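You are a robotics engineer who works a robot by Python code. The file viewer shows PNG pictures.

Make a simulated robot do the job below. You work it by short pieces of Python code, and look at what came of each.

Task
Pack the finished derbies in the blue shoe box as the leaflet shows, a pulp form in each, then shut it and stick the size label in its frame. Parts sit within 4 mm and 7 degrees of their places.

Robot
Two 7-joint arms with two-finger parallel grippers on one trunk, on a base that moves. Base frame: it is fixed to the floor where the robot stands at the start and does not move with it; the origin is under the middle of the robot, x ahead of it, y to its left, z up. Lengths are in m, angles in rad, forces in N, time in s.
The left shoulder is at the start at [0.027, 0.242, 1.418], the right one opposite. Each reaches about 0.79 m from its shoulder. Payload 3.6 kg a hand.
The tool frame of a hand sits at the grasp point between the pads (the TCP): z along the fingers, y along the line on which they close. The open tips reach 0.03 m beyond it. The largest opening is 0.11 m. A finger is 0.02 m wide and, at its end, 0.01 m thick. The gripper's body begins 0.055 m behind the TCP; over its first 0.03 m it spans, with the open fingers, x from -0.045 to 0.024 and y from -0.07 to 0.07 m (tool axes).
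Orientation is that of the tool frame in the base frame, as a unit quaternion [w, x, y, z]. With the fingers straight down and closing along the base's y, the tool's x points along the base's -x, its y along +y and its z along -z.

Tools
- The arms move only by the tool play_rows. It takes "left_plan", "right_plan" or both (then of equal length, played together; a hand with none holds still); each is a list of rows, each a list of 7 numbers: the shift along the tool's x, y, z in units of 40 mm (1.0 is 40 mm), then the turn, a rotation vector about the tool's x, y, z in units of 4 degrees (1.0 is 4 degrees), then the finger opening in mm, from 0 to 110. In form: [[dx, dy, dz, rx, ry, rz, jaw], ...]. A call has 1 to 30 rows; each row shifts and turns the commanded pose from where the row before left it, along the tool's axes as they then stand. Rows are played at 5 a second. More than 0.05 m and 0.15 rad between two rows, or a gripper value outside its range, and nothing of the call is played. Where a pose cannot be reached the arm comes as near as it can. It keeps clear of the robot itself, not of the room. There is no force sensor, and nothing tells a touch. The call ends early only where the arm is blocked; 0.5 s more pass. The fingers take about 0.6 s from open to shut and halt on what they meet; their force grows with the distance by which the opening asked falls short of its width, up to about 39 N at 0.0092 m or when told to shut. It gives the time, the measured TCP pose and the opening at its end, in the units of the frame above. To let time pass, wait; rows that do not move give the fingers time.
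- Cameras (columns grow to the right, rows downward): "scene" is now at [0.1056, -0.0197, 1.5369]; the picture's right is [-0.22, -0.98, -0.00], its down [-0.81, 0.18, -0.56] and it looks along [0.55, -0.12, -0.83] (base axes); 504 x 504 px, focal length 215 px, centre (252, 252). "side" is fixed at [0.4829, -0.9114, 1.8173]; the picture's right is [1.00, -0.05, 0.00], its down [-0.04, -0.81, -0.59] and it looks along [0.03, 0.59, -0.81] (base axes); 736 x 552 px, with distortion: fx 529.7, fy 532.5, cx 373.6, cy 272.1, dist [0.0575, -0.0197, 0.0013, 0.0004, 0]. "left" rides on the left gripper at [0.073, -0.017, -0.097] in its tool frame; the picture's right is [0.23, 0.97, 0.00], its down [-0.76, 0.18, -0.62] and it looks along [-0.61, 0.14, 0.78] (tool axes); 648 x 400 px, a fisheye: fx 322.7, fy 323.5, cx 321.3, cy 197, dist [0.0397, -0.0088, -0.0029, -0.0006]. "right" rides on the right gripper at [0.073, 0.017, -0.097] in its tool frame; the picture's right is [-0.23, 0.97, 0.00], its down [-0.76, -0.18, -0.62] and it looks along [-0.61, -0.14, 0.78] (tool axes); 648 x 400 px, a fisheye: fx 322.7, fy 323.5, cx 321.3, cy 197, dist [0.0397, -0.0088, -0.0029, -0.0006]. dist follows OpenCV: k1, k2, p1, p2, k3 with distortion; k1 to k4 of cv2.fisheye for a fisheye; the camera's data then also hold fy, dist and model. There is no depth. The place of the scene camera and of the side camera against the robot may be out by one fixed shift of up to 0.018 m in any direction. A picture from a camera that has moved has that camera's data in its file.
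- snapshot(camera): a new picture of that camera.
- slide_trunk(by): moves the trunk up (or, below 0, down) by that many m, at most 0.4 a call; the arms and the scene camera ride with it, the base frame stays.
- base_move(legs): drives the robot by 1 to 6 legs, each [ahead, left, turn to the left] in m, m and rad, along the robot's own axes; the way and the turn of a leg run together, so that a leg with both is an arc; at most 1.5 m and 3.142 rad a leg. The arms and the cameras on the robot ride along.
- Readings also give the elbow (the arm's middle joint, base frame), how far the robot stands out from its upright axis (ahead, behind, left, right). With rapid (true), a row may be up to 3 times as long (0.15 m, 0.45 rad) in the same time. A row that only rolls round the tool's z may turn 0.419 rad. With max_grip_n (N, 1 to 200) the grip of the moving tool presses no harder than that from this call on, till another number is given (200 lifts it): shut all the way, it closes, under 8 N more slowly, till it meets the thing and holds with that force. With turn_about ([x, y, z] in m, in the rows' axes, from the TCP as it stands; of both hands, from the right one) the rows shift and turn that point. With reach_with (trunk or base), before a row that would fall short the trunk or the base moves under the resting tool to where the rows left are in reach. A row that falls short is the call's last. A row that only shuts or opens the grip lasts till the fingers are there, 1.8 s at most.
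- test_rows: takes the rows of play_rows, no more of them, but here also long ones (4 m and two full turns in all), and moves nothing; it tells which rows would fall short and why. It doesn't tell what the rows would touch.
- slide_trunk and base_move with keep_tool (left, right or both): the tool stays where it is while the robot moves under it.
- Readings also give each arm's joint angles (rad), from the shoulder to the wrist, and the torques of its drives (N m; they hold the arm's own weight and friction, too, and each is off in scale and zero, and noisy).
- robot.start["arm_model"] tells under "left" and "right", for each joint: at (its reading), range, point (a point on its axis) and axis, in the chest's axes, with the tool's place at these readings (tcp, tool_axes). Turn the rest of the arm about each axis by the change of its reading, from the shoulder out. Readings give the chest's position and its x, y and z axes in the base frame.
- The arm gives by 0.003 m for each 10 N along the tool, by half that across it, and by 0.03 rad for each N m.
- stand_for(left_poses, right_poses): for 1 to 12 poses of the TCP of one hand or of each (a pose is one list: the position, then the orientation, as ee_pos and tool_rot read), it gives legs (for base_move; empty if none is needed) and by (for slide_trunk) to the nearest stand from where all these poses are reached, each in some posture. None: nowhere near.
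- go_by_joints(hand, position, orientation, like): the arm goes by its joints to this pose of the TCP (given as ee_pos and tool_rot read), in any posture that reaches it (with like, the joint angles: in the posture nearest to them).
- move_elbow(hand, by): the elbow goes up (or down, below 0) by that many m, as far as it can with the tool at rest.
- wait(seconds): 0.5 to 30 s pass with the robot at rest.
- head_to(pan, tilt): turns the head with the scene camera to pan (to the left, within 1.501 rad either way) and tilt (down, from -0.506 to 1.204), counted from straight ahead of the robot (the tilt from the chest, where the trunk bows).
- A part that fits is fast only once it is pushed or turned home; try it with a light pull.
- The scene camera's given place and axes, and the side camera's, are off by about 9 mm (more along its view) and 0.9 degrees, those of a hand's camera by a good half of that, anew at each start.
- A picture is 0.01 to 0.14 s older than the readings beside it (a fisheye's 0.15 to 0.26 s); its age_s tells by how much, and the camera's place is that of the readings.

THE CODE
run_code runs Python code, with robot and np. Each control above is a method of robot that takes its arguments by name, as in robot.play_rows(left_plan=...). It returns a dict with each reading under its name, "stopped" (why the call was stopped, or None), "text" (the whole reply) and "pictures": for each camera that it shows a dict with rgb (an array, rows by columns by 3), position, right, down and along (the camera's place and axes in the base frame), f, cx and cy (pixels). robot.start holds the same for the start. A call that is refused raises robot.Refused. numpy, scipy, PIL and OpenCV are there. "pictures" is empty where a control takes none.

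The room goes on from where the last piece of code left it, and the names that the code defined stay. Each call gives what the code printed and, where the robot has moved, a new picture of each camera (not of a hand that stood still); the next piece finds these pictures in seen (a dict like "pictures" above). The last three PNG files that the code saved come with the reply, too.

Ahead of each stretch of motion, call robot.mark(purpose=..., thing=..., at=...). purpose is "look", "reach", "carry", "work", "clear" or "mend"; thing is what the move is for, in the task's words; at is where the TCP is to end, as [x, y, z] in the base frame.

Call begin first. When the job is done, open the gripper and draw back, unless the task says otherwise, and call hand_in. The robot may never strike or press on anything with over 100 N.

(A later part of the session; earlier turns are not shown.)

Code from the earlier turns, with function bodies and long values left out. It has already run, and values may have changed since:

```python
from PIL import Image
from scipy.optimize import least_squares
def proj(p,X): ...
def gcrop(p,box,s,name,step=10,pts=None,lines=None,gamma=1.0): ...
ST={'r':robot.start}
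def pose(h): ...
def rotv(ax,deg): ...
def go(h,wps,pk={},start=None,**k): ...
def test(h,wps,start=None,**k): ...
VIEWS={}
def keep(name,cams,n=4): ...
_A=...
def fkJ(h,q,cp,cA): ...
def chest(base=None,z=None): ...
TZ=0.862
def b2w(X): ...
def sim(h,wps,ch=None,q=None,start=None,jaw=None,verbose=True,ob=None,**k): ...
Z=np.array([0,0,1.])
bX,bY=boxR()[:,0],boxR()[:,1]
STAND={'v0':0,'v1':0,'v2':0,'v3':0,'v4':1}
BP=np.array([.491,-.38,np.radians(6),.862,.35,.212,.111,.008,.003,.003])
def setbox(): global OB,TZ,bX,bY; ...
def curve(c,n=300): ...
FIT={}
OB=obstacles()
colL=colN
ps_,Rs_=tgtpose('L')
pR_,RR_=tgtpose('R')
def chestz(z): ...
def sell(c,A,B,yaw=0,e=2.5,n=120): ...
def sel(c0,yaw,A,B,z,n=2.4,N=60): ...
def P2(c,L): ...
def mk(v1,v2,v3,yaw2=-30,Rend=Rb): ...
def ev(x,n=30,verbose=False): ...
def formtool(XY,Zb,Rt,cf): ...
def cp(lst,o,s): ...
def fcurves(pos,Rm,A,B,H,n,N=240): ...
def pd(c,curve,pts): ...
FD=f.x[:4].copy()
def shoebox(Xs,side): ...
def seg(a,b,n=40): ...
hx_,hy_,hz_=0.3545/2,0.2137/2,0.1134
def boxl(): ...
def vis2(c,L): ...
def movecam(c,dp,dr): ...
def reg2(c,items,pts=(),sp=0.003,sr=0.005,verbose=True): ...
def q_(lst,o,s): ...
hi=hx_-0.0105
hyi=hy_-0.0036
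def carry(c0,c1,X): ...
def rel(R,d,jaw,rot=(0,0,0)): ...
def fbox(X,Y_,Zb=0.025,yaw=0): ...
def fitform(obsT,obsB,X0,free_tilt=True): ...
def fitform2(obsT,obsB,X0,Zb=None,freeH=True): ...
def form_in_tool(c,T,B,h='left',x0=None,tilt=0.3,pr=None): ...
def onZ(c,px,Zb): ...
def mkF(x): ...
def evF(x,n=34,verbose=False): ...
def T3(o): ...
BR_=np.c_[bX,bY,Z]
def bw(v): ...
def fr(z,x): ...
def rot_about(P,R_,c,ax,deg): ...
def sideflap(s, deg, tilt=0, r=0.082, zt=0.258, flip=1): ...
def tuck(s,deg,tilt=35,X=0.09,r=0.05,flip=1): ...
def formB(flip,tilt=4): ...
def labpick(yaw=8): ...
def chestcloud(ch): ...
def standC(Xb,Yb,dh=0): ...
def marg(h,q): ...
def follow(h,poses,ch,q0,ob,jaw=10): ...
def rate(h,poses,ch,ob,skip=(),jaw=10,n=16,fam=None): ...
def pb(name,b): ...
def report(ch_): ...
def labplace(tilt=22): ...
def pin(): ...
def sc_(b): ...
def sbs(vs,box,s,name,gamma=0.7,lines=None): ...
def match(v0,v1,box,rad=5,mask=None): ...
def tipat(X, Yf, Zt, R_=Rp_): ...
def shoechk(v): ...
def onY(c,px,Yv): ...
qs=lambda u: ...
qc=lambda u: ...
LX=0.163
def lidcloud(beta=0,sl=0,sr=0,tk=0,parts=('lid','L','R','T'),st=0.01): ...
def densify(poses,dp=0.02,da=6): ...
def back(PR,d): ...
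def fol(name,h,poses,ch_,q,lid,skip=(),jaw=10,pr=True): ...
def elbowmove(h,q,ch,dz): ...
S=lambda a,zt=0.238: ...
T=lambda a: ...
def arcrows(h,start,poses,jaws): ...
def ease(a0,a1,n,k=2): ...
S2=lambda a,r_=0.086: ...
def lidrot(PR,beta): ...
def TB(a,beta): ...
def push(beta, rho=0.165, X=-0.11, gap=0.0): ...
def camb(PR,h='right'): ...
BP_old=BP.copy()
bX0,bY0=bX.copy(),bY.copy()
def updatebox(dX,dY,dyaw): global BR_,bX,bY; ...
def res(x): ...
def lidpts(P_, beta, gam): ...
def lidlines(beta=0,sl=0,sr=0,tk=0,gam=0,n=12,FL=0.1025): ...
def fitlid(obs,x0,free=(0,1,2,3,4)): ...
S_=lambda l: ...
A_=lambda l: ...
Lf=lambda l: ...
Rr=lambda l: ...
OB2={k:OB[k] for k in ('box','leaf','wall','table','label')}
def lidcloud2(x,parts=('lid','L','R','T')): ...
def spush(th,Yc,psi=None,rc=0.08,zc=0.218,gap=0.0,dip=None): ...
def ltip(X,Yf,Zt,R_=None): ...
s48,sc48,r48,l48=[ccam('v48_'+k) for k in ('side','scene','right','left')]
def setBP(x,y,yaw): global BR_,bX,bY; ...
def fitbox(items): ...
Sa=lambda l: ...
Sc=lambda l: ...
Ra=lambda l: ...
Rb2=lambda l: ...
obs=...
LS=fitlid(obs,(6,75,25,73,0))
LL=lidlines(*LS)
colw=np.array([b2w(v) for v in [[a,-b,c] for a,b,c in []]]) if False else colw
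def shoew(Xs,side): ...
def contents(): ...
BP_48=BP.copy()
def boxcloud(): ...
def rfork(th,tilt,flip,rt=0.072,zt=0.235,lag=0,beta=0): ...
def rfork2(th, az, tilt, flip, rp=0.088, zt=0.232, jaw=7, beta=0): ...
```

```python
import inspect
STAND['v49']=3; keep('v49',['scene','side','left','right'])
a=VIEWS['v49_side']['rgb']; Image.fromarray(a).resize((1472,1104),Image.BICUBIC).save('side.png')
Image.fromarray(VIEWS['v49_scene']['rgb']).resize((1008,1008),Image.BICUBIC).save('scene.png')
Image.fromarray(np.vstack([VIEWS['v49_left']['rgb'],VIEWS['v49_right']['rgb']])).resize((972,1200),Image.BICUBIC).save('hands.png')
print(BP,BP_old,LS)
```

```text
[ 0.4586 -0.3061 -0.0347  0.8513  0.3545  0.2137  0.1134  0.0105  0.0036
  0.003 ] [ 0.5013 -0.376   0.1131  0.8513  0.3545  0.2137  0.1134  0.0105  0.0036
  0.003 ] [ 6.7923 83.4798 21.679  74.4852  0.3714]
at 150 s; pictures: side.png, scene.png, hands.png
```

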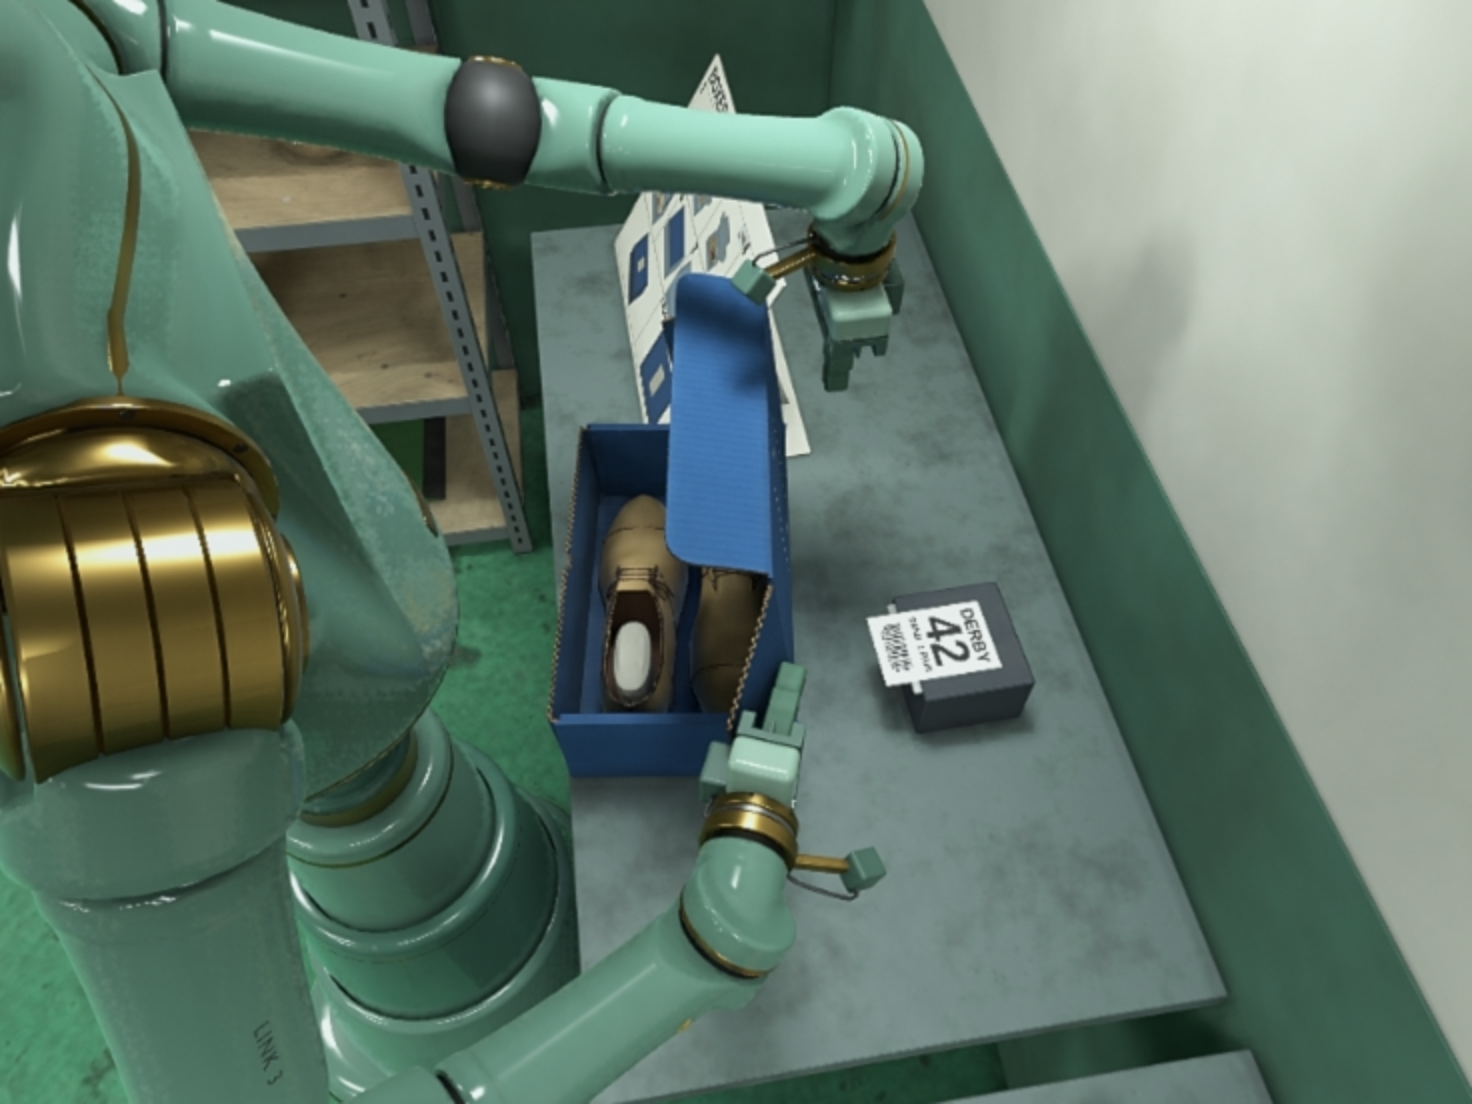

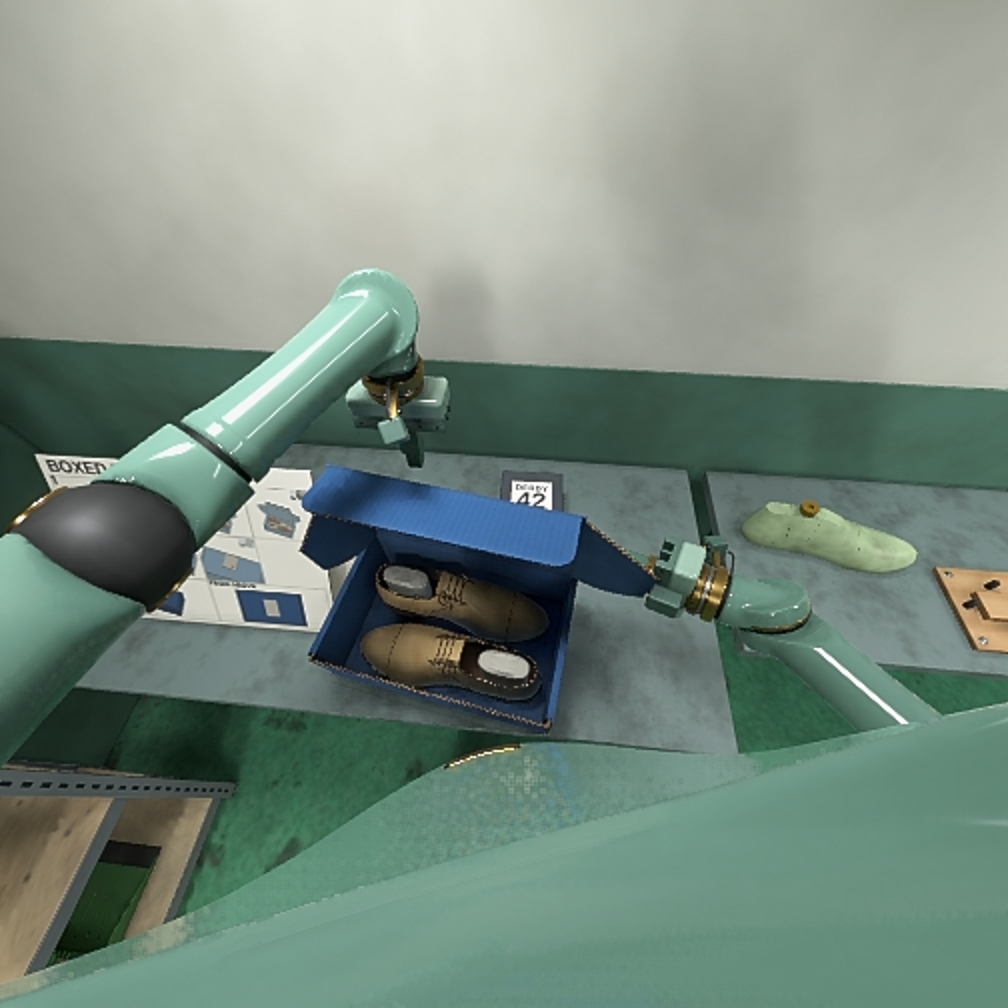

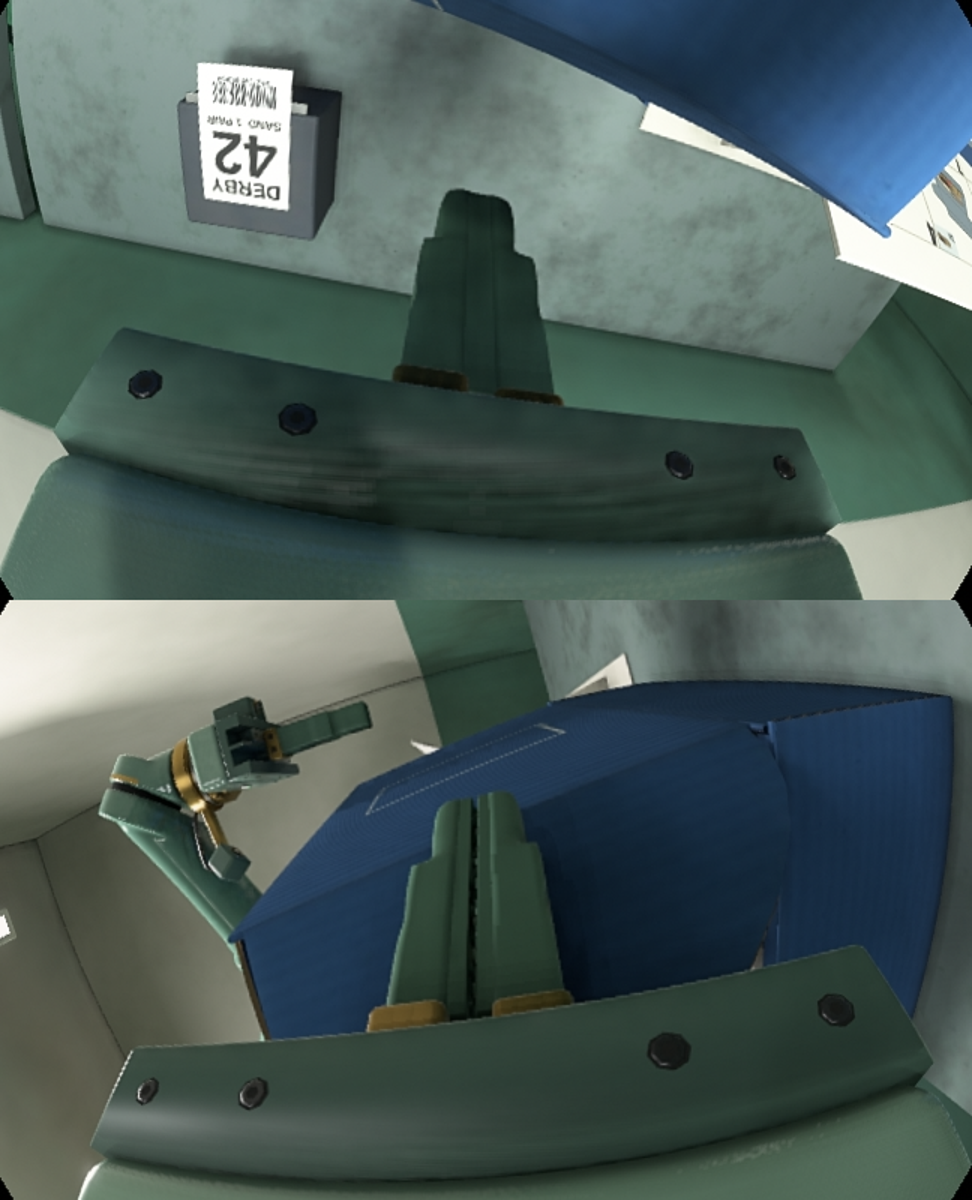

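```python
print({k:v.shape for k,v in OB2.items()}, OB.keys())
print(chest())
for h in ('left','right'):
    q=np.array(ST['r'][h+'_joint angles']); print(h,np.round(fkJ(h,q,*chest())[0],3)); print(_A[h][5].T)
```

```text
{'box': (800, 3), 'leaf': (1887, 3), 'wall': (1300, 3), 'table': (2888, 3), 'label': (192, 3)} dict_keys(['lid', 'box', 'leaf', 'wall', 'post', 'table', 'shoeL', 'shoeR', 'label'])
(array([ 0.1506, -0.4768,  1.4729]), array([[ 0.9043, -0.4268,  0.008 ],
       [ 0.4268,  0.9044,  0.003 ],
       [-0.0086,  0.0007,  1.    ]]))
left [[ 0.094 -0.311  1.473]
 [ 0.065 -0.25   1.473]
 [ 0.139 -0.215  1.428]
 [ 0.33  -0.153  1.337]
 [ 0.425 -0.167  1.328]
 [ 0.607 -0.238  1.349]
 [ 0.606 -0.238  1.294]]
[[-1.1519 -0.4014 -2.5656  0.0349 -2.8623 -2.8623 -3.002 ]
 [ 2.9671  2.5656  2.5656  2.5133  2.8623  2.8623  3.002 ]]
right [[ 0.242 -0.625  1.473]
 [ 0.271 -0.687  1.473]
 [ 0.263 -0.742  1.398]
 [ 0.267 -0.856  1.209]
 [ 0.339 -0.817  1.158]
 [ 0.489 -0.704  1.102]
 [ 0.505 -0.652  1.094]]
[[-1.1519 -0.4014 -2.5656  0.0349 -2.8623 -2.8623 -3.002 ]
 [ 2.9671  2.5656  2.5656  2.5133  2.8623  2.8623  3.002 ]]
at 150 s; pictures: none, as the robot has not moved
```

```python
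HOME=np.array([BP_old[0]+(-0.004*bX0[0]+0.006*bY0[0]),BP_old[1]+(-0.004*bX0[1]+0.006*bY0[1]),BP_old[2]])
def wallgrip(tilt=15,Yg=-0.068,zt=0.088,side=0):
    zd=bw([np.sin(np.radians(side)),np.sin(np.radians(tilt)),-np.cos(np.radians(tilt))]); R_=fr(zd,-bY)
    return b2w(np.array([-(hx_-0.00525),Yg,zt]))-0.03*R_[:,2],R_
setBP(*HOME); G1=wallgrip(); boxH=boxcloud(); lidH=lidcloud2(LS)
setBP(*BP_48[:3]); G0=wallgrip(); OB2['box']=boxcloud(); lid0=lidcloud2(LS)
print(G0[0],G1[0])
PL,RL=pose('left'); qL=np.array(ST['r']['left_joint angles']); qR=np.array(ST['r']['right_joint angles']); PR,RR=pose('right')
OB2['post']=OB['post']
for zc in (1.473,1.53,1.56,1.59):
    dz=zc-1.473; ch=chestz(zc); print(zc)
    P0=PL+[0,0,dz]
    top=1.26
    poses=[(P0,RL),(np.r_[P0[:2],max(top,P0[2])],RL),(np.r_[G0[0][:2]+[0.0,0],top-0.02],G0[1]),back(G0,0.08)]
    q,*_=fol('over','left',poses,ch,qL,lid0)
    q,*_=fol('down','left',[back(G0,0.08),G0],ch,q,lid0,skip=('fing-box',),jaw=36)
    OB2['box']=boxH
    q,*_=fol('drag','left',[G0,G1],ch,q,None,skip=('fing-box','body-box'),jaw=10)
    q,*_=fol('hold','left',[G1,G1],ch,q,lidH,skip=('fing-box','body-box'),jaw=10)
    OB2['box']=boxcloud()
```

```text
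[ 0.3889 -0.1315  0.9683] [ 0.4121 -0.209   0.9683]
1.473
  over     err 0.0001 lim 0.22 dq 0.14 [ 0.2  0.7 -0.7  2.   1.1 -1.7  0.8] [(0.033, 'fing-lid'), (0.049, 'fing-box')]
  down     err 0.0000 lim 0.50 dq 0.07 [ 0.2  0.6 -0.8  1.7  0.9 -1.4  0.6] [(0.039, 'body-lid'), (0.051, 'body-box')]
  drag     err 0.0000 lim 0.79 dq 0.06 [ 0.2  0.4 -0.8  1.7  0.7 -1.6  0.9] [(0.061, 'fing-leaf'), (0.078, 'flange-box')]
  hold     err 0.0000 lim 0.79 dq 0.00 [ 0.2  0.4 -0.8  1.7  0.7 -1.6  0.9] [(0.039, 'body-lid'), (0.055, 'flange-lid')]
1.53
  over     err 0.0001 lim 0.28 dq 0.15 [ 0.2  0.7 -0.8  1.8  0.9 -1.4  0.8] [(0.033, 'fing-lid'), (0.049, 'fing-box')]
  down     err 0.0000 lim 0.67 dq 0.08 [ 0.3  0.6 -0.9  1.5  0.8 -1.2  0.6] [(0.039, 'body-lid'), (0.051, 'body-box')]
  drag     err 0.0000 lim 0.77 dq 0.07 [ 0.2  0.4 -0.9  1.5  0.6 -1.3  0.9] [(0.061, 'fing-leaf'), (0.078, 'flange-box')]
  hold     err 0.0000 lim 0.77 dq 0.00 [ 0.2  0.4 -0.9  1.5  0.6 -1.3  0.9] [(0.039, 'body-lid'), (0.055, 'flange-lid')]
1.56
  over     err 0.0001 lim 0.32 dq 0.15 [ 0.3  0.7 -0.9  1.7  0.9 -1.3  0.7] [(0.033, 'fing-lid'), (0.049, 'fing-box')]
  down     err 0.0000 lim 0.77 dq 0.09 [ 0.3  0.5 -1.   1.4  0.8 -1.   0.5] [(0.039, 'body-lid'), (0.051, 'body-box')]
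  drag     err 0.0000 lim 0.74 dq 0.07 [ 0.3  0.3 -1.   1.3  0.6 -1.2  0.9] [(0.061, 'fing-leaf'), (0.078, 'flange-box')]
  hold     err 0.0000 lim 0.74 dq 0.00 [ 0.3  0.3 -1.   1.3  0.6 -1.2  0.9] [(0.039, 'body-lid'), (0.055, 'flange-lid')]
1.59
  over     err 0.0001 lim 0.37 dq 0.15 [ 0.3  0.7 -1.   1.6  0.8 -1.2  0.7] [(0.038, 'fing-lid'), (0.049, 'fing-box')]
  down     err 0.0000 lim 0.88 dq 0.10 [ 0.3  0.5 -1.   1.2  0.8 -0.9  0.5] [(0.039, 'body-lid'), (0.051, 'body-box')]
  drag     err 0.0000 lim 0.70 dq 0.07 [ 0.3  0.3 -1.   1.2  0.6 -1.   0.8] [(0.061, 'fing-leaf'), (0.078, 'flange-box')]
  hold     err 0.0000 lim 0.70 dq 0.00 [ 0.3  0.3 -1.   1.2  0.6 -1.   0.8] [(0.039, 'body-lid'), (0.055, 'flange-lid')]
at 150 s; pictures: none, as the robot has not moved
```

```python
setBP(*HOME); OB2['box']=boxcloud()
def rpath(t0,t1,azm,thm=130,beta=6.8,rp=0.088,zt=0.232):
    ps=[]
    for th in np.arange(22,thm+1,6):
        az=min(th,azm); t=t0+(t1-t0)*min(1,(th-22)/(azm-22))
        ps.append((th,rfork2(th,az,t,-1,rp=rp,zt=zt,jaw=7 if th<=azm else 7+min(50,(th-az)*1.6),beta=beta)))
    return ps
for zc in (1.53,1.56,1.59):
  for t0,t1 in ((50,50),(60,60),(70,50),(60,45)):
    for azm in (76,88,100):
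        ch=chestz(zc); dz=zc-1.473
        ps=rpath(t0,t1,azm); pre=back(ps[0][1],0.07)
        st=(PR+[0,0,dz],RR)
        q,E0,M0,D0,w=fol('pre','right',[st,back(st,0.05),pre,ps[0][1]],ch,qR,None,pr=False)
        q0=q.copy()
        q,E,M,D,w=fol('fork','right',[p for _,p in ps],ch,q,lidcloud2(LS,('T',)),pr=False,jaw=20)
        print(zc,t0,t1,azm,'pre e%.3f m%.2f d%.2f'%(E0,M0,D0),q0.round(1),'| e%.3f m%.2f d%.2f'%(E,M,D),q.round(1),w)
setBP(*BP_48[:3]); OB2['box']=boxcloud()
```

```text
1.53 50 50 76 pre e0.000 m0.48 d0.08 [-0.4  0.8 -0.1  1.8 -1.8  0.7 -1.4] | e0.114 m0.00 d0.22 [-0.5 -0.4  0.2  2.  -2.9  0.5 -1. ] [(-0.032, 'fore-chest'), (0.029, 'cam-lid')]
1.53 50 50 88 pre e0.000 m0.48 d0.08 [-0.4  0.8 -0.1  1.8 -1.8  0.7 -1.4] | e0.230 m0.00 d0.22 [-0.4 -0.4  0.3  2.  -2.9  0.4 -1. ] [(-0.033, 'fore-chest'), (0.025, 'body-lid')]
1.53 50 50 100 pre e0.000 m0.48 d0.08 [-0.4  0.8 -0.1  1.8 -1.8  0.7 -1.4] | e0.652 m0.00 d0.22 [-0.3 -0.4  0.4  2.  -2.9  0.2 -1.3] [(-0.033, 'fore-chest'), (0.038, 'body-lid')]
1.53 60 60 76 pre e0.000 m0.55 d0.09 [-0.4  0.7  0.   1.7 -1.5  0.8 -1.8] | e0.052 m0.00 d0.20 [-0.5 -0.4  0.   1.9 -2.9  0.1 -0.8] [(-0.033, 'fore-chest'), (0.043, 'cam-lid')]
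1.53 60 60 88 pre e0.000 m0.55 d0.09 [-0.4  0.7  0.   1.7 -1.5  0.8 -1.8] | e0.254 m0.00 d0.20 [-0.5 -0.4  0.2  1.8 -2.9  0.  -0.9] [(-0.028, 'fore-chest'), (0.031, 'cam-lid')]
1.53 60 60 100 pre e0.000 m0.55 d0.09 [-0.4  0.7  0.   1.7 -1.5  0.8 -1.8] | e0.299 m0.00 d0.89 [-0.4 -0.4 -0.2  1.7 -1.5 -0.7 -1.5] [(-0.039, 'fore-chest'), (0.043, 'cam-lid')]
1.53 70 50 76 pre e0.000 m0.64 d0.11 [-0.3  0.5  0.1  1.5 -1.4  1.1 -2.2] | e0.114 m0.00 d0.18 [-0.5 -0.4  0.2  2.  -2.9  0.5 -1. ] [(-0.032, 'fore-chest'), (0.029, 'cam-lid')]
1.53 70 50 88 pre e0.000 m0.64 d0.11 [-0.3  0.5  0.1  1.5 -1.4  1.1 -2.2] | e0.230 m0.00 d0.16 [-0.4 -0.4  0.3  2.  -2.9  0.4 -1. ] [(-0.033, 'fore-chest'), (0.025, 'body-lid')]
1.53 70 50 100 pre e0.000 m0.64 d0.11 [-0.3  0.5  0.1  1.5 -1.4  1.1 -2.2] | e0.652 m0.00 d0.22 [-0.3 -0.4  0.4  2.  -2.9  0.2 -1.3] [(-0.033, 'fore-chest'), (0.04, 'body-lid')]
1.53 60 45 76 pre e0.000 m0.55 d0.09 [-0.4  0.7  0.   1.7 -1.5  0.8 -1.8] | e0.193 m0.00 d0.18 [-0.5 -0.4  0.2  2.  -2.9  0.7 -0.9] [(-0.034, 'fore-chest'), (0.024, 'body-lid')]
1.53 60 45 88 pre e0.000 m0.55 d0.09 [-0.4  0.7  0.   1.7 -1.5  0.8 -1.8] | e0.221 m0.00 d0.15 [-0.4 -0.4  0.3  2.  -2.9  0.6 -0.9] [(-0.034, 'fore-chest'), (0.001, 'body-lid')]
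1.53 60 45 100 pre e0.000 m0.55 d0.09 [-0.4  0.7  0.   1.7 -1.5  0.8 -1.8] | e0.465 m0.00 d0.14 [-0.3 -0.4  0.4  2.1 -2.9  0.5 -1.1] [(-0.034, 'fore-chest'), (0.021, 'body-lid')]
1.56 50 50 76 pre e0.000 m0.55 d0.07 [-0.3  0.8 -0.1  1.7 -1.7  0.7 -1.5] | e0.086 m0.00 d0.21 [-0.4 -0.4  0.2  1.9 -2.9  0.4 -1. ] [(-0.03, 'fore-chest'), (0.026, 'cam-lid')]
1.56 50 50 88 pre e0.000 m0.55 d0.07 [-0.3  0.8 -0.1  1.7 -1.7  0.7 -1.5] | e0.286 m0.00 d0.21 [-0.4 -0.4  0.4  1.9 -2.9  0.3 -1.1] [(-0.032, 'fore-chest'), (0.027, 'body-lid')]
1.56 50 50 100 pre e0.000 m0.55 d0.07 [-0.3  0.8 -0.1  1.7 -1.7  0.7 -1.5] | e0.707 m0.00 d0.21 [-0.2 -0.4  0.5  2.  -2.9  0.1 -1.3] [(-0.031, 'fore-chest'), (0.045, 'body-lid')]
1.56 60 60 76 pre e0.000 m0.61 d0.09 [-0.3  0.6  0.   1.5 -1.5  0.9 -2. ] | e0.031 m0.00 d0.14 [-0.5 -0.4  0.1  1.7 -2.3  0.  -1.3] [(-0.033, 'fore-chest'), (0.043, 'cam-lid')]
1.56 60 60 88 pre e0.000 m0.61 d0.09 [-0.3  0.6  0.   1.5 -1.5  0.9 -2. ] | e0.021 m0.00 d0.14 [-0.4 -0.4 -0.1  1.6 -1.7 -0.4 -1.5] [(-0.039, 'fore-chest'), (0.046, 'cam-lid')]
1.56 60 60 100 pre e0.000 m0.61 d0.09 [-0.3  0.6  0.   1.5 -1.5  0.9 -2. ] | e0.020 m0.00 d0.20 [-0.4 -0.4 -0.1  1.6 -1.6 -0.7 -1.3] [(-0.037, 'fore-chest'), (0.043, 'cam-lid')]
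1.56 70 50 76 pre e0.000 m0.62 d0.11 [-0.3  0.5  0.1  1.4 -1.4  1.1 -2.3] | e0.086 m0.00 d0.19 [-0.4 -0.4  0.2  1.9 -2.9  0.4 -1. ] [(-0.03, 'fore-chest'), (0.026, 'cam-lid')]
1.56 70 50 88 pre e0.000 m0.62 d0.11 [-0.3  0.5  0.1  1.4 -1.4  1.1 -2.3] | e0.286 m0.00 d0.23 [-0.4 -0.4  0.4  1.9 -2.9  0.3 -1.1] [(-0.032, 'fore-chest'), (0.027, 'body-lid')]
1.56 70 50 100 pre e0.000 m0.62 d0.11 [-0.3  0.5  0.1  1.4 -1.4  1.1 -2.3] | e0.707 m0.00 d0.24 [-0.2 -0.4  0.5  2.  -2.9  0.1 -1.3] [(-0.031, 'fore-chest'), (0.047, 'body-lid')]
1.56 60 45 76 pre e0.000 m0.61 d0.09 [-0.3  0.6  0.   1.5 -1.5  0.9 -2. ] | e0.112 m0.00 d0.15 [-0.4 -0.4  0.3  1.9 -2.9  0.6 -1. ] [(-0.032, 'fore-chest'), (0.024, 'body-lid')]
1.56 60 45 88 pre e0.000 m0.61 d0.09 [-0.3  0.6  0.   1.5 -1.5  0.9 -2. ] | e0.272 m0.00 d0.15 [-0.3 -0.4  0.4  2.  -2.9  0.5 -1. ] [(-0.033, 'fore-chest'), (0.011, 'body-lid')]
1.56 60 45 100 pre e0.000 m0.61 d0.09 [-0.3  0.6  0.   1.5 -1.5  0.9 -2. ] | e0.633 m0.00 d0.14 [-0.2 -0.4  0.5  2.1 -2.9  0.3 -1.3] [(-0.032, 'fore-chest'), (0.038, 'body-lid')]
1.59 50 50 76 pre e0.000 m0.62 d0.07 [-0.3  0.7 -0.2  1.6 -1.7  0.7 -1.7] | e0.100 m0.00 d0.20 [-0.4 -0.4  0.2  1.7 -2.9  0.3 -0.9] [(-0.03, 'fore-chest'), (0.022, 'cam-lid')]
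1.59 50 50 88 pre e0.000 m0.62 d0.07 [-0.3  0.7 -0.2  1.6 -1.7  0.7 -1.7] | e0.310 m0.00 d0.20 [-0.3 -0.4  0.4  1.8 -2.9  0.2 -1. ] [(-0.032, 'fore-chest'), (0.031, 'body-lid')]
1.59 50 50 100 pre e0.000 m0.62 d0.07 [-0.3  0.7 -0.2  1.6 -1.7  0.7 -1.7] | e0.691 m0.00 d0.20 [-0.2 -0.4  0.5  1.9 -2.9  0.1 -1.2] [(-0.031, 'fore-chest'), (0.048, 'body-lid')]
1.59 60 60 76 pre e0.000 m0.65 d0.10 [-0.3  0.5 -0.   1.4 -1.5  0.9 -2.1] | e0.029 m0.00 d0.12 [-0.4 -0.4  0.1  1.6 -0.8  0.1 -2.8] [(-0.032, 'fore-chest'), (0.043, 'cam-lid')]
1.59 60 60 88 pre e0.000 m0.65 d0.10 [-0.3  0.5 -0.   1.4 -1.5  0.9 -2.1] | e0.211 m0.00 d0.50 [-0.4 -0.4  0.3  1.6 -0.8  0.2 -3. ] [(-0.031, 'fore-chest'), (0.037, 'cam-lid')]
1.59 60 60 100 pre e0.000 m0.65 d0.10 [-0.3  0.5 -0.   1.4 -1.5  0.9 -2.1] | e0.392 m0.00 d0.50 [-0.2 -0.4  0.6  1.7 -0.9  0.3 -3. ] [(-0.031, 'fore-chest'), (0.053, 'body-lid')]
1.59 70 50 76 pre e0.000 m0.51 d0.12 [-0.2  0.5  0.   1.2 -1.4  1.2 -2.4] | e0.100 m0.00 d0.20 [-0.4 -0.4  0.2  1.7 -2.9  0.3 -0.9] [(-0.03, 'fore-chest'), (0.022, 'cam-lid')]
1.59 70 50 88 pre e0.000 m0.51 d0.12 [-0.2  0.5  0.   1.2 -1.4  1.2 -2.4] | e0.310 m0.00 d0.25 [-0.3 -0.4  0.4  1.8 -2.9  0.2 -1. ] [(-0.032, 'fore-chest'), (0.031, 'body-lid')]
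1.59 70 50 100 pre e0.000 m0.51 d0.12 [-0.2  0.5  0.   1.2 -1.4  1.2 -2.4] | e0.691 m0.00 d0.25 [-0.2 -0.4  0.5  1.9 -2.9  0.1 -1.2] [(-0.031, 'fore-chest'), (0.05, 'body-lid')]
1.59 60 45 76 pre e0.000 m0.65 d0.10 [-0.3  0.5 -0.   1.4 -1.5  0.9 -2.1] | e0.115 m0.00 d0.16 [-0.4 -0.4  0.3  1.8 -2.9  0.5 -1. ] [(-0.031, 'fore-chest'), (0.028, 'body-lid')]
1.59 60 45 88 pre e0.000 m0.65 d0.10 [-0.3  0.5 -0.   1.4 -1.5  0.9 -2.1] | e0.276 m0.00 d0.15 [-0.3 -0.4  0.5  1.9 -2.9  0.4 -1.1] [(-0.032, 'fore-chest'), (0.031, 'body-lid')]
1.59 60 45 100 pre e0.000 m0.65 d0.10 [-0.3  0.5 -0.   1.4 -1.5  0.9 -2.1] | e0.790 m0.00 d0.20 [-0.1 -0.4  0.6  2.  -2.9  0.2 -1.4] [(-0.031, 'fore-chest'), (0.044, 'body-lid')]
at 150 s; pictures: none, as the robot has not moved
```

```python
setBP(*HOME); OB2['box']=boxcloud()
print(OB['post'].mean(0),OB['post'].min(0),OB['post'].max(0))
try: print(standC)
except Exception as e: print(e)
def rpath(t0,t1,azm,thm=130,beta=6.8,rp=0.088,zt=0.232,flip=-1):
    ps=[]
    for th in np.arange(22,thm+1,6):
        az=min(th,azm); t=t0+(t1-t0)*min(1,(th-22)/(azm-22))
        ps.append((th,rfork2(th,az,t,flip,rp=rp,zt=zt,jaw=7 if th<=azm else 7+min(50,(th-az)*1.0),beta=beta)))
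    return ps
for zc in (1.473,1.53,1.59):
  for t0,t1 in ((60,60),(75,75),(88,88)):
    for azm in (46,58,70):
        ch=chestz(zc); dz=zc-1.473
        ps=rpath(t0,t1,azm); pre=back(ps[0][1],0.07)
        st=(PR+[0,0,dz],RR)
        q,E0,M0,D0,w=fol('pre','right',[st,back(st,0.05),pre,ps[0][1]],ch,qR,None,pr=False)
        for eb in (0,0.06):
            q0=elbowmove('right',q,ch,eb) if eb else q
            q1,E,M,D,w=fol('fork','right',[p for _,p in ps],ch,q0,lidcloud2(LS,('T',)),pr=False,jaw=20)
            if E<0.003: print(zc,t0,t1,azm,eb,'pre e%.3f m%.2f d%.2f'%(E0,M0,D0),q0.round(1),'| e%.3f m%.2f d%.2f'%(E,M,D),q1.round(1),w)
setBP(*BP_48[:3]); OB2['box']=boxcloud()
```

```text
[0.1088 0.4175 1.25  ] [0.09 0.41 0.8 ] [0.115 0.44  1.7  ]
<function standC at 0x7f3497e01f80>
1.473 60 60 46 0 pre e0.000 m0.44 d0.08 [-0.5  0.8  0.1  1.9 -1.6  0.8 -1.6] | e0.000 m0.17 d0.21 [-0.5  0.1 -0.1  2.1 -2.7  0.6 -0.9] [(0.032, 'cam-lid'), (0.05, 'body-lid')]
1.473 60 60 46 0.06 pre e0.000 m0.44 d0.08 [-0.5  1.1 -0.2  1.9 -1.   0.4 -1.8] | e0.000 m0.34 d0.19 [-0.2  0.8 -0.7  2.1 -0.5 -0.7 -1.9] [(0.032, 'cam-lid'), (0.05, 'body-lid')]
1.473 60 60 58 0 pre e0.000 m0.44 d0.08 [-0.5  0.8  0.1  1.9 -1.6  0.8 -1.6] | e0.000 m0.01 d0.21 [-0.6 -0.2 -0.   2.1 -2.9  0.5 -0.9] [(-0.0, 'fore-chest'), (0.04, 'cam-lid')]
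1.473 60 60 58 0.06 pre e0.000 m0.44 d0.08 [-0.5  1.1 -0.2  1.9 -1.   0.4 -1.8] | e0.000 m0.33 d0.19 [-0.3  0.6 -0.7  2.1 -0.5 -0.8 -1.9] [(0.04, 'cam-lid'), (0.047, 'wrist-chest')]
1.473 60 60 70 0.06 pre e0.000 m0.44 d0.08 [-0.5  1.1 -0.2  1.9 -1.   0.4 -1.8] | e0.000 m0.33 d0.19 [-0.3  0.4 -0.6  2.1 -0.6 -0.9 -1.8] [(0.023, 'wrist-chest'), (0.036, 'fore-chest')]
1.473 75 75 46 0 pre e0.000 m0.59 d0.10 [-0.4  0.5  0.2  1.7 -1.4  1.1 -2.1] | e0.000 m0.44 d0.10 [-0.6  0.  -0.   2.  -1.6  0.4 -1.8] [(0.054, 'cam-lid'), (0.073, 'body-lid')]
1.473 75 75 46 0.06 pre e0.000 m0.59 d0.10 [-0.4  0.9 -0.2  1.7 -0.6  0.8 -2.4] | e0.000 m0.46 d0.10 [-0.5  0.4 -0.3  2.  -0.6  0.1 -2.5] [(0.054, 'cam-lid'), (0.073, 'body-lid')]
1.473 75 75 58 0 pre e0.000 m0.59 d0.10 [-0.4  0.5  0.2  1.7 -1.4  1.1 -2.1] | e0.000 m0.23 d0.10 [-0.6 -0.2  0.   1.9 -1.6  0.3 -2. ] [(0.018, 'fore-chest'), (0.061, 'cam-lid')]
1.473 75 75 58 0.06 pre e0.000 m0.59 d0.10 [-0.4  0.9 -0.2  1.7 -0.6  0.8 -2.4] | e0.000 m0.35 d0.13 [-0.6  0.1 -0.2  1.9 -0.6  0.1 -2.6] [(0.061, 'cam-lid'), (0.065, 'fore-chest')]
1.473 75 75 70 0 pre e0.000 m0.59 d0.10 [-0.4  0.5  0.2  1.7 -1.4  1.1 -2.1] | e0.001 m0.00 d0.14 [-0.6 -0.4  0.   1.9 -1.3  0.3 -2.4] [(-0.031, 'fore-chest'), (0.052, 'wrist-chest')]
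1.473 75 75 70 0.06 pre e0.000 m0.59 d0.10 [-0.4  0.9 -0.2  1.7 -0.6  0.8 -2.4] | e0.000 m0.12 d0.16 [-0.6 -0.3 -0.1  1.9 -0.7  0.1 -2.8] [(-0.013, 'fore-chest'), (0.052, 'wrist-chest')]
1.473 88 88 46 0 pre e0.000 m0.41 d0.12 [-0.3  0.5  0.2  1.4 -1.3  1.4 -2.5] | e0.000 m0.28 d0.10 [-0.5 -0.1  0.1  1.7 -1.3  0.8 -2.5] [(0.034, 'fore-chest'), (0.055, 'body-box')]
1.473 88 88 46 0.06 pre e0.000 m0.41 d0.12 [-0.3  0.8 -0.3  1.4 -0.5  1.1 -2.8] | e0.000 m0.00 d0.09 [-0.5  0.3 -0.2  1.7 -0.4  0.5 -3. ] [(0.055, 'body-box'), (0.067, 'flange-box')]
1.473 88 88 58 0 pre e0.000 m0.41 d0.12 [-0.3  0.5  0.2  1.4 -1.3  1.4 -2.5] | e0.000 m0.07 d0.10 [-0.5 -0.3  0.2  1.7 -1.3  0.8 -2.6] [(-0.016, 'fore-chest'), (0.052, 'body-box')]
1.473 88 88 58 0.06 pre e0.000 m0.41 d0.12 [-0.3  0.8 -0.3  1.4 -0.5  1.1 -2.8] | e0.000 m0.00 d0.09 [-0.5 -0.  -0.1  1.7 -0.6  0.5 -3. ] [(0.051, 'fore-chest'), (0.052, 'body-box')]
1.473 88 88 70 0 pre e0.000 m0.41 d0.12 [-0.3  0.5  0.2  1.4 -1.3  1.4 -2.5] | e0.001 m0.00 d0.11 [-0.5 -0.4  0.1  1.7 -0.9  0.7 -3. ] [(-0.029, 'fore-chest'), (0.052, 'body-box')]
1.473 88 88 70 0.06 pre e0.000 m0.41 d0.12 [-0.3  0.8 -0.3  1.4 -0.5  1.1 -2.8] | e0.001 m0.00 d0.17 [-0.5 -0.4  0.1  1.7 -0.9  0.7 -3. ] [(-0.029, 'fore-chest'), (0.052, 'body-box')]
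1.53 60 60 46 0 pre e0.000 m0.55 d0.09 [-0.4  0.7  0.   1.7 -1.5  0.8 -1.8] | e0.000 m0.43 d0.13 [-0.5  0.  -0.   1.9 -2.4  0.5 -1.2] [(0.032, 'cam-lid'), (0.05, 'body-lid')]
1.53 60 60 46 0.06 pre e0.000 m0.55 d0.09 [-0.3  1.  -0.4  1.7 -0.7  0.5 -2.2] | e0.000 m0.56 d0.12 [-0.3  0.6 -0.5  1.9 -0.6 -0.4 -2.1] [(0.032, 'cam-lid'), (0.05, 'body-lid')]
1.53 60 60 58 0 pre e0.000 m0.55 d0.09 [-0.4  0.7  0.   1.7 -1.5  0.8 -1.8] | e0.000 m0.19 d0.20 [-0.5 -0.2  0.   1.9 -2.5  0.4 -1.2] [(0.007, 'fore-chest'), (0.04, 'cam-lid')]
1.53 60 60 58 0.06 pre e0.000 m0.55 d0.09 [-0.3  1.  -0.4  1.7 -0.7  0.5 -2.2] | e0.000 m0.55 d0.12 [-0.4  0.3 -0.4  1.9 -0.7 -0.4 -2.2] [(0.04, 'cam-lid'), (0.052, 'body-lid')]
1.53 60 60 70 0.06 pre e0.000 m0.55 d0.09 [-0.3  1.  -0.4  1.7 -0.7  0.5 -2.2] | e0.000 m0.41 d0.15 [-0.5  0.  -0.3  1.9 -0.9 -0.4 -2.2] [(0.043, 'fore-chest'), (0.044, 'cam-lid')]
1.53 75 75 46 0 pre e0.000 m0.57 d0.11 [-0.3  0.5  0.1  1.4 -1.3  1.2 -2.3] | e0.000 m0.35 d0.09 [-0.5 -0.1  0.1  1.7 -1.4  0.6 -2.3] [(0.05, 'fore-chest'), (0.054, 'cam-lid')]
1.53 75 75 46 0.06 pre e0.000 m0.57 d0.11 [-0.2  0.9 -0.4  1.4 -0.5  0.9 -2.7] | e0.000 m0.06 d0.10 [-0.5  0.3 -0.3  1.7 -0.3  0.3 -2.9] [(0.054, 'cam-lid'), (0.073, 'body-lid')]
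1.53 75 75 58 0 pre e0.000 m0.57 d0.11 [-0.3  0.5  0.1  1.4 -1.3  1.2 -2.3] | e0.000 m0.13 d0.10 [-0.5 -0.3  0.1  1.7 -1.4  0.5 -2.4] [(-0.004, 'fore-chest'), (0.061, 'cam-lid')]
1.53 75 75 58 0.06 pre e0.000 m0.57 d0.11 [-0.2  0.9 -0.4  1.4 -0.5  0.9 -2.7] | e0.000 m0.00 d0.13 [-0.5  0.  -0.1  1.7 -0.4  0.3 -3. ] [(0.061, 'cam-lid'), (0.063, 'fore-chest')]
1.53 75 75 70 0 pre e0.000 m0.57 d0.11 [-0.3  0.5  0.1  1.4 -1.3  1.2 -2.3] | e0.001 m0.00 d0.13 [-0.5 -0.4  0.1  1.7 -1.   0.4 -2.8] [(-0.029, 'fore-chest'), (0.069, 'cam-lid')]
1.53 75 75 70 0.06 pre e0.000 m0.57 d0.11 [-0.2  0.9 -0.4  1.4 -0.5  0.9 -2.7] | e0.000 m0.00 d0.17 [-0.5 -0.3  0.   1.7 -0.7  0.4 -3. ] [(-0.016, 'fore-chest'), (0.069, 'cam-lid')]
1.53 88 88 46 0 pre e0.000 m0.18 d0.14 [-0.2  0.4  0.1  1.1 -1.3  1.5 -2.7] | e0.000 m0.26 d0.09 [-0.4 -0.1  0.2  1.5 -1.2  1.  -2.7] [(0.033, 'fore-chest'), (0.055, 'body-box')]
1.53 88 88 46 0.06 pre e0.000 m0.18 d0.14 [-0.1  0.7 -0.4  1.1 -0.6  1.3 -2.9] | e0.000 m0.00 d0.09 [-0.4  0.1 -0.1  1.5 -0.6  0.8 -3. ] [(0.055, 'body-box'), (0.067, 'flange-box')]
1.53 88 88 58 0 pre e0.000 m0.18 d0.14 [-0.2  0.4  0.1  1.1 -1.3  1.5 -2.7] | e0.000 m0.09 d0.09 [-0.4 -0.3  0.3  1.5 -1.2  0.9 -2.9] [(-0.019, 'fore-chest'), (0.052, 'body-box')]
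1.53 88 88 58 0.06 pre e0.000 m0.18 d0.14 [-0.1  0.7 -0.4  1.1 -0.6  1.3 -2.9] | e0.000 m0.00 d0.09 [-0.4 -0.2  0.1  1.5 -0.9  0.8 -3. ] [(0.018, 'fore-chest'), (0.052, 'body-box')]
1.59 60 60 46 0 pre e0.000 m0.65 d0.10 [-0.3  0.5 -0.   1.4 -1.5  0.9 -2.1] | e0.000 m0.48 d0.10 [-0.4  0.1 -0.1  1.7 -1.9  0.3 -1.6] [(0.032, 'cam-lid'), (0.05, 'body-lid')]
1.59 60 60 46 0.06 pre e0.000 m0.65 d0.10 [-0.1  0.9 -0.6  1.4 -0.5  0.5 -2.5] | e0.000 m0.29 d0.10 [-0.4  0.3 -0.4  1.7 -0.3 -0.1 -2.7] [(0.032, 'cam-lid'), (0.05, 'body-lid')]
1.59 60 60 58 0 pre e0.000 m0.65 d0.10 [-0.3  0.5 -0.   1.4 -1.5  0.9 -2.1] | e0.000 m0.27 d0.10 [-0.5 -0.1 -0.   1.7 -1.9  0.2 -1.6] [(0.028, 'fore-chest'), (0.04, 'cam-lid')]
1.59 60 60 58 0.06 pre e0.000 m0.65 d0.10 [-0.1  0.9 -0.6  1.4 -0.5  0.5 -2.5] | e0.000 m0.19 d0.13 [-0.4  0.1 -0.2  1.7 -0.4 -0.1 -2.8] [(0.04, 'cam-lid'), (0.052, 'body-lid')]
1.59 60 60 70 0 pre e0.000 m0.65 d0.10 [-0.3  0.5 -0.   1.4 -1.5  0.9 -2.1] | e0.000 m0.05 d0.12 [-0.5 -0.4  0.1  1.6 -1.5  0.1 -2.1] [(-0.027, 'fore-chest'), (0.044, 'cam-lid')]
1.59 60 60 70 0.06 pre e0.000 m0.65 d0.10 [-0.1  0.9 -0.6  1.4 -0.5  0.5 -2.5] | e0.000 m0.06 d0.16 [-0.5 -0.3 -0.   1.6 -0.5  0.  -2.9] [(-0.009, 'fore-chest'), (0.044, 'cam-lid')]
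1.59 75 75 46 0 pre e0.000 m0.34 d0.13 [-0.2  0.4  0.1  1.1 -1.3  1.3 -2.6] | e0.000 m0.30 d0.09 [-0.4 -0.1  0.1  1.4 -1.3  0.8 -2.6] [(0.04, 'fore-chest'), (0.054, 'cam-lid')]
1.59 75 75 46 0.06 pre e0.000 m0.34 d0.13 [-0.   0.8 -0.6  1.1 -0.4  1.  -2.9] | e0.000 m0.00 d0.10 [-0.4  0.2 -0.2  1.4 -0.5  0.5 -3. ] [(0.054, 'cam-lid'), (0.073, 'body-lid')]
1.59 75 75 58 0 pre e0.000 m0.34 d0.13 [-0.2  0.4  0.1  1.1 -1.3  1.3 -2.6] | e0.000 m0.11 d0.10 [-0.4 -0.3  0.3  1.4 -1.2  0.7 -2.7] [(-0.013, 'fore-chest'), (0.061, 'cam-lid')]
1.59 75 75 58 0.06 pre e0.000 m0.34 d0.13 [-0.   0.8 -0.6  1.1 -0.4  1.  -2.9] | e0.000 m0.00 d0.13 [-0.4 -0.1 -0.   1.4 -0.7  0.5 -3. ] [(0.039, 'fore-chest'), (0.061, 'cam-lid')]
at 150 s; pictures: none, as the robot has not moved
```

```python
setBP(*HOME); OB2['box']=boxcloud()
for zc in (1.473,1.53):
  for t0,t1 in ((50,50),(55,55),(60,55),(60,60)):
    for azm in (64,70,76):
        ch=chestz(zc); dz=zc-1.473
        ps=rpath(t0,t1,azm); pre=back(ps[0][1],0.07)
        st=(PR+[0,0,dz],RR)
        for eb in (0.06,0.10):
            q0=elbowmove('right',qR,ch,eb)
            q,E0,M0,D0,w=fol('pre','right',[st,back(st,0.05),pre,ps[0][1]],ch,q0,None,pr=False)
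            q1,E,M,D,w=fol('fork','right',[p for _,p in ps],ch,q,lidcloud2(LS,('T',)),pr=False,jaw=20)
            if E<0.003 and E0<0.003: print(zc,t0,t1,azm,eb,'pre m%.2f d%.2f'%(M0,D0),q.round(1),'| m%.2f d%.2f'%(M,D),q1.round(1),w)
setBP(*BP_48[:3]); OB2['box']=boxcloud()
```

```text
1.473 50 50 64 0.1 pre m0.00 d0.15 [ 0.4  1.4 -1.3  2.   0.7  0.1 -3. ] | m0.00 d0.53 [-0.5  0.  -0.3  2.2 -0.1 -0.9 -2.8] [(0.02, 'fore-chest'), (0.024, 'wrist-chest')]
1.473 50 50 70 0.1 pre m0.00 d0.15 [ 0.4  1.4 -1.3  2.   0.7  0.1 -3. ] | m0.00 d0.53 [-0.5 -0.1 -0.3  2.2 -0.2 -0.8 -2.7] [(-0.004, 'fore-chest'), (0.016, 'wrist-chest')]
1.473 50 50 76 0.1 pre m0.00 d0.15 [ 0.4  1.4 -1.3  2.   0.7  0.1 -3. ] | m0.00 d0.53 [-0.5 -0.2 -0.2  2.2 -0.3 -0.8 -2.7] [(-0.026, 'fore-chest'), (0.01, 'wrist-chest')]
1.473 55 55 64 0.06 pre m0.00 d0.28 [-0.2  1.3 -0.6  1.9 -0.3  0.2 -2.2] | m0.27 d0.13 [-0.4  0.3 -0.5  2.2 -0.4 -0.9 -2.2] [(0.028, 'wrist-chest'), (0.036, 'cam-lid')]
1.473 55 55 70 0.06 pre m0.00 d0.28 [-0.2  1.3 -0.6  1.9 -0.3  0.2 -2.2] | m0.27 d0.14 [-0.4  0.2 -0.5  2.1 -0.4 -0.9 -2.2] [(0.019, 'wrist-chest'), (0.026, 'fore-chest')]
1.473 55 55 76 0.06 pre m0.00 d0.28 [-0.2  1.3 -0.6  1.9 -0.3  0.2 -2.2] | m0.27 d0.14 [-0.4  0.1 -0.5  2.1 -0.6 -0.9 -2.1] [(0.01, 'fore-chest'), (0.014, 'wrist-chest')]
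1.473 60 55 64 0.06 pre m0.17 d0.18 [-0.3  1.2 -0.4  1.9 -0.4  0.3 -2.3] | m0.27 d0.08 [-0.4  0.3 -0.5  2.2 -0.3 -0.8 -2.3] [(0.028, 'wrist-chest'), (0.036, 'cam-lid')]
1.473 60 55 70 0.06 pre m0.17 d0.18 [-0.3  1.2 -0.4  1.9 -0.4  0.3 -2.3] | m0.27 d0.08 [-0.4  0.2 -0.4  2.1 -0.4 -0.8 -2.3] [(0.019, 'wrist-chest'), (0.023, 'fore-chest')]
1.473 60 55 76 0.06 pre m0.17 d0.18 [-0.3  1.2 -0.4  1.9 -0.4  0.3 -2.3] | m0.28 d0.08 [-0.5  0.  -0.4  2.1 -0.6 -0.8 -2.2] [(0.004, 'fore-chest'), (0.014, 'wrist-chest')]
1.473 60 60 64 0.06 pre m0.17 d0.18 [-0.3  1.2 -0.4  1.9 -0.4  0.3 -2.3] | m0.33 d0.15 [-0.5  0.2 -0.4  2.1 -0.5 -0.6 -2.4] [(0.034, 'wrist-chest'), (0.039, 'fore-chest')]
1.473 60 60 70 0.06 pre m0.17 d0.18 [-0.3  1.2 -0.4  1.9 -0.4  0.3 -2.3] | m0.33 d0.15 [-0.5  0.  -0.3  2.1 -0.6 -0.6 -2.4] [(0.018, 'fore-chest'), (0.023, 'wrist-chest')]
1.473 60 60 76 0.06 pre m0.17 d0.18 [-0.3  1.2 -0.4  1.9 -0.4  0.3 -2.3] | m0.29 d0.15 [-0.5 -0.1 -0.3  2.1 -0.7 -0.6 -2.3] [(-0.001, 'fore-chest'), (0.015, 'wrist-chest')]
1.53 50 50 64 0.06 pre m0.50 d0.23 [ 0.   1.2 -0.9  1.8 -0.5  0.1 -2. ] | m0.44 d0.13 [-0.2  0.5 -0.7  2.  -0.4 -0.9 -1.9] [(0.031, 'cam-lid'), (0.037, 'body-lid')]
1.53 50 50 70 0.06 pre m0.50 d0.23 [ 0.   1.2 -0.9  1.8 -0.5  0.1 -2. ] | m0.44 d0.13 [-0.3  0.4 -0.6  2.  -0.4 -1.  -1.9] [(0.032, 'cam-lid'), (0.04, 'body-lid')]
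1.53 50 50 76 0.06 pre m0.50 d0.23 [ 0.   1.2 -0.9  1.8 -0.5  0.1 -2. ] | m0.44 d0.13 [-0.3  0.3 -0.6  2.  -0.5 -1.1 -1.8] [(0.033, 'cam-lid'), (0.041, 'wrist-chest')]
1.53 55 55 64 0.06 pre m0.49 d0.15 [-0.2  1.1 -0.6  1.7 -0.5  0.3 -2.2] | m0.49 d0.13 [-0.4  0.3 -0.4  2.  -0.5 -0.6 -2.2] [(0.036, 'cam-lid'), (0.046, 'body-lid')]
1.53 55 55 70 0.06 pre m0.49 d0.15 [-0.2  1.1 -0.6  1.7 -0.5  0.3 -2.2] | m0.49 d0.14 [-0.4  0.1 -0.4  1.9 -0.6 -0.6 -2.2] [(0.037, 'cam-lid'), (0.047, 'fore-chest')]
1.53 55 55 76 0.06 pre m0.49 d0.15 [-0.2  1.1 -0.6  1.7 -0.5  0.3 -2.2] | m0.40 d0.14 [-0.4 -0.  -0.4  1.9 -0.7 -0.7 -2.1] [(0.029, 'fore-chest'), (0.038, 'cam-lid')]
1.53 60 55 64 0.06 pre m0.52 d0.11 [-0.2  1.1 -0.5  1.7 -0.5  0.4 -2.3] | m0.49 d0.08 [-0.4  0.2 -0.4  2.  -0.5 -0.6 -2.3] [(0.036, 'cam-lid'), (0.046, 'body-lid')]
1.53 60 55 70 0.06 pre m0.52 d0.11 [-0.2  1.1 -0.5  1.7 -0.5  0.4 -2.3] | m0.46 d0.07 [-0.5  0.1 -0.3  1.9 -0.6 -0.6 -2.3] [(0.037, 'cam-lid'), (0.042, 'fore-chest')]
1.53 60 55 76 0.06 pre m0.52 d0.11 [-0.2  1.1 -0.5  1.7 -0.5  0.4 -2.3] | m0.31 d0.07 [-0.5 -0.1 -0.3  1.9 -0.7 -0.6 -2.3] [(0.018, 'fore-chest'), (0.038, 'cam-lid')]
1.53 60 60 64 0.06 pre m0.52 d0.11 [-0.2  1.1 -0.5  1.7 -0.5  0.4 -2.3] | m0.47 d0.15 [-0.5  0.1 -0.3  1.9 -0.6 -0.3 -2.4] [(0.042, 'cam-lid'), (0.054, 'body-lid')]
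1.53 60 60 70 0.06 pre m0.52 d0.11 [-0.2  1.1 -0.5  1.7 -0.5  0.4 -2.3] | m0.30 d0.16 [-0.5 -0.1 -0.2  1.9 -0.7 -0.3 -2.5] [(0.024, 'fore-chest'), (0.044, 'cam-lid')]
1.53 60 60 76 0.06 pre m0.52 d0.11 [-0.2  1.1 -0.5  1.7 -0.5  0.4 -2.3] | m0.11 d0.16 [-0.5 -0.3 -0.1  1.8 -0.8 -0.2 -2.5] [(-0.02, 'fore-chest'), (0.045, 'cam-lid')]
at 150 s; pictures: none, as the robot has not moved
```

```python
setBP(*HOME); TILT=53
F0=rfork2(22,22,TILT,-1,beta=6.8); pre=back(F0,0.085)
setBP(*BP_48[:3]); OB2['box']=boxcloud()
st=(PR,RR); tgt=(pre[0]-[0,0,0.06],pre[1])
print(PR,back(st,0.06)[0],tgt[0])
wps=[(*back(st,0.06),0),(tgt[0],tgt[1],22)]
sim('right',wps,ob={**OB2,'lid':lid0,'chest':chestcloud(chest())},v=0.03)
test('right',wps,v=0.03)
```

```text
[ 0.5447 -0.5224  1.0737] [ 0.5279 -0.5793  1.0824] [ 0.5642 -0.6817  1.084 ]
18 rows err 0.0000 lim 0.45 dq 0.09 q [-0.71  0.83  0.24  1.9  -1.52  0.78 -1.65] elbow [ 0.269 -0.947  1.299] [('fing-lid', 0.007, 0), ('body-lid', 0.01, 0), ('upper-chest', 0.026, 0), ('flange-lid', 0.042, 0), ('cam-lid', 0.083, 0)]
18 rows: every row is in reach
at 150 s; pictures: scene, side
```

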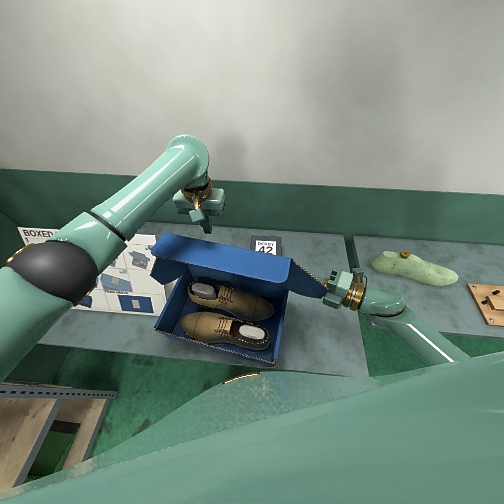

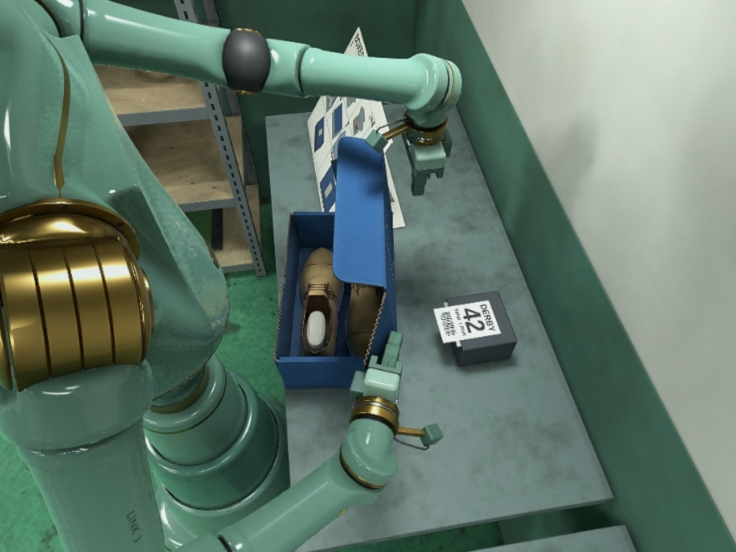

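```python
robot.mark(purpose='mend',thing='blue shoe box (it slid): right hand off its side flap',at=[float(v) for v in tgt[0]])
wps=[(back(st,0.06)[0]+0.008*bY,RR,0),(tgt[0],tgt[1],22)]
r=go('right',wps,pk={'max_grip_n':200},v=0.035,w=0.14)
```

```text
t 153.9 stopped: None base [0.1465, -0.4755, 0.44] chest [0.1509, -0.4749, 1.4753]
right [0.5624, -0.6796, 1.0845] [-0.24, 0.69, 0.551, 0.404] open 0.0224 elbow [0.2662, -0.9457, 1.297] q [-0.714, 0.815, 0.246, 1.908, -1.525, 0.777, -1.658] tq [1.06, 6.96, 4.82, 4.3, 0.6, -0.05, -0.01]
at 154 s; pictures: scene, right, side
```

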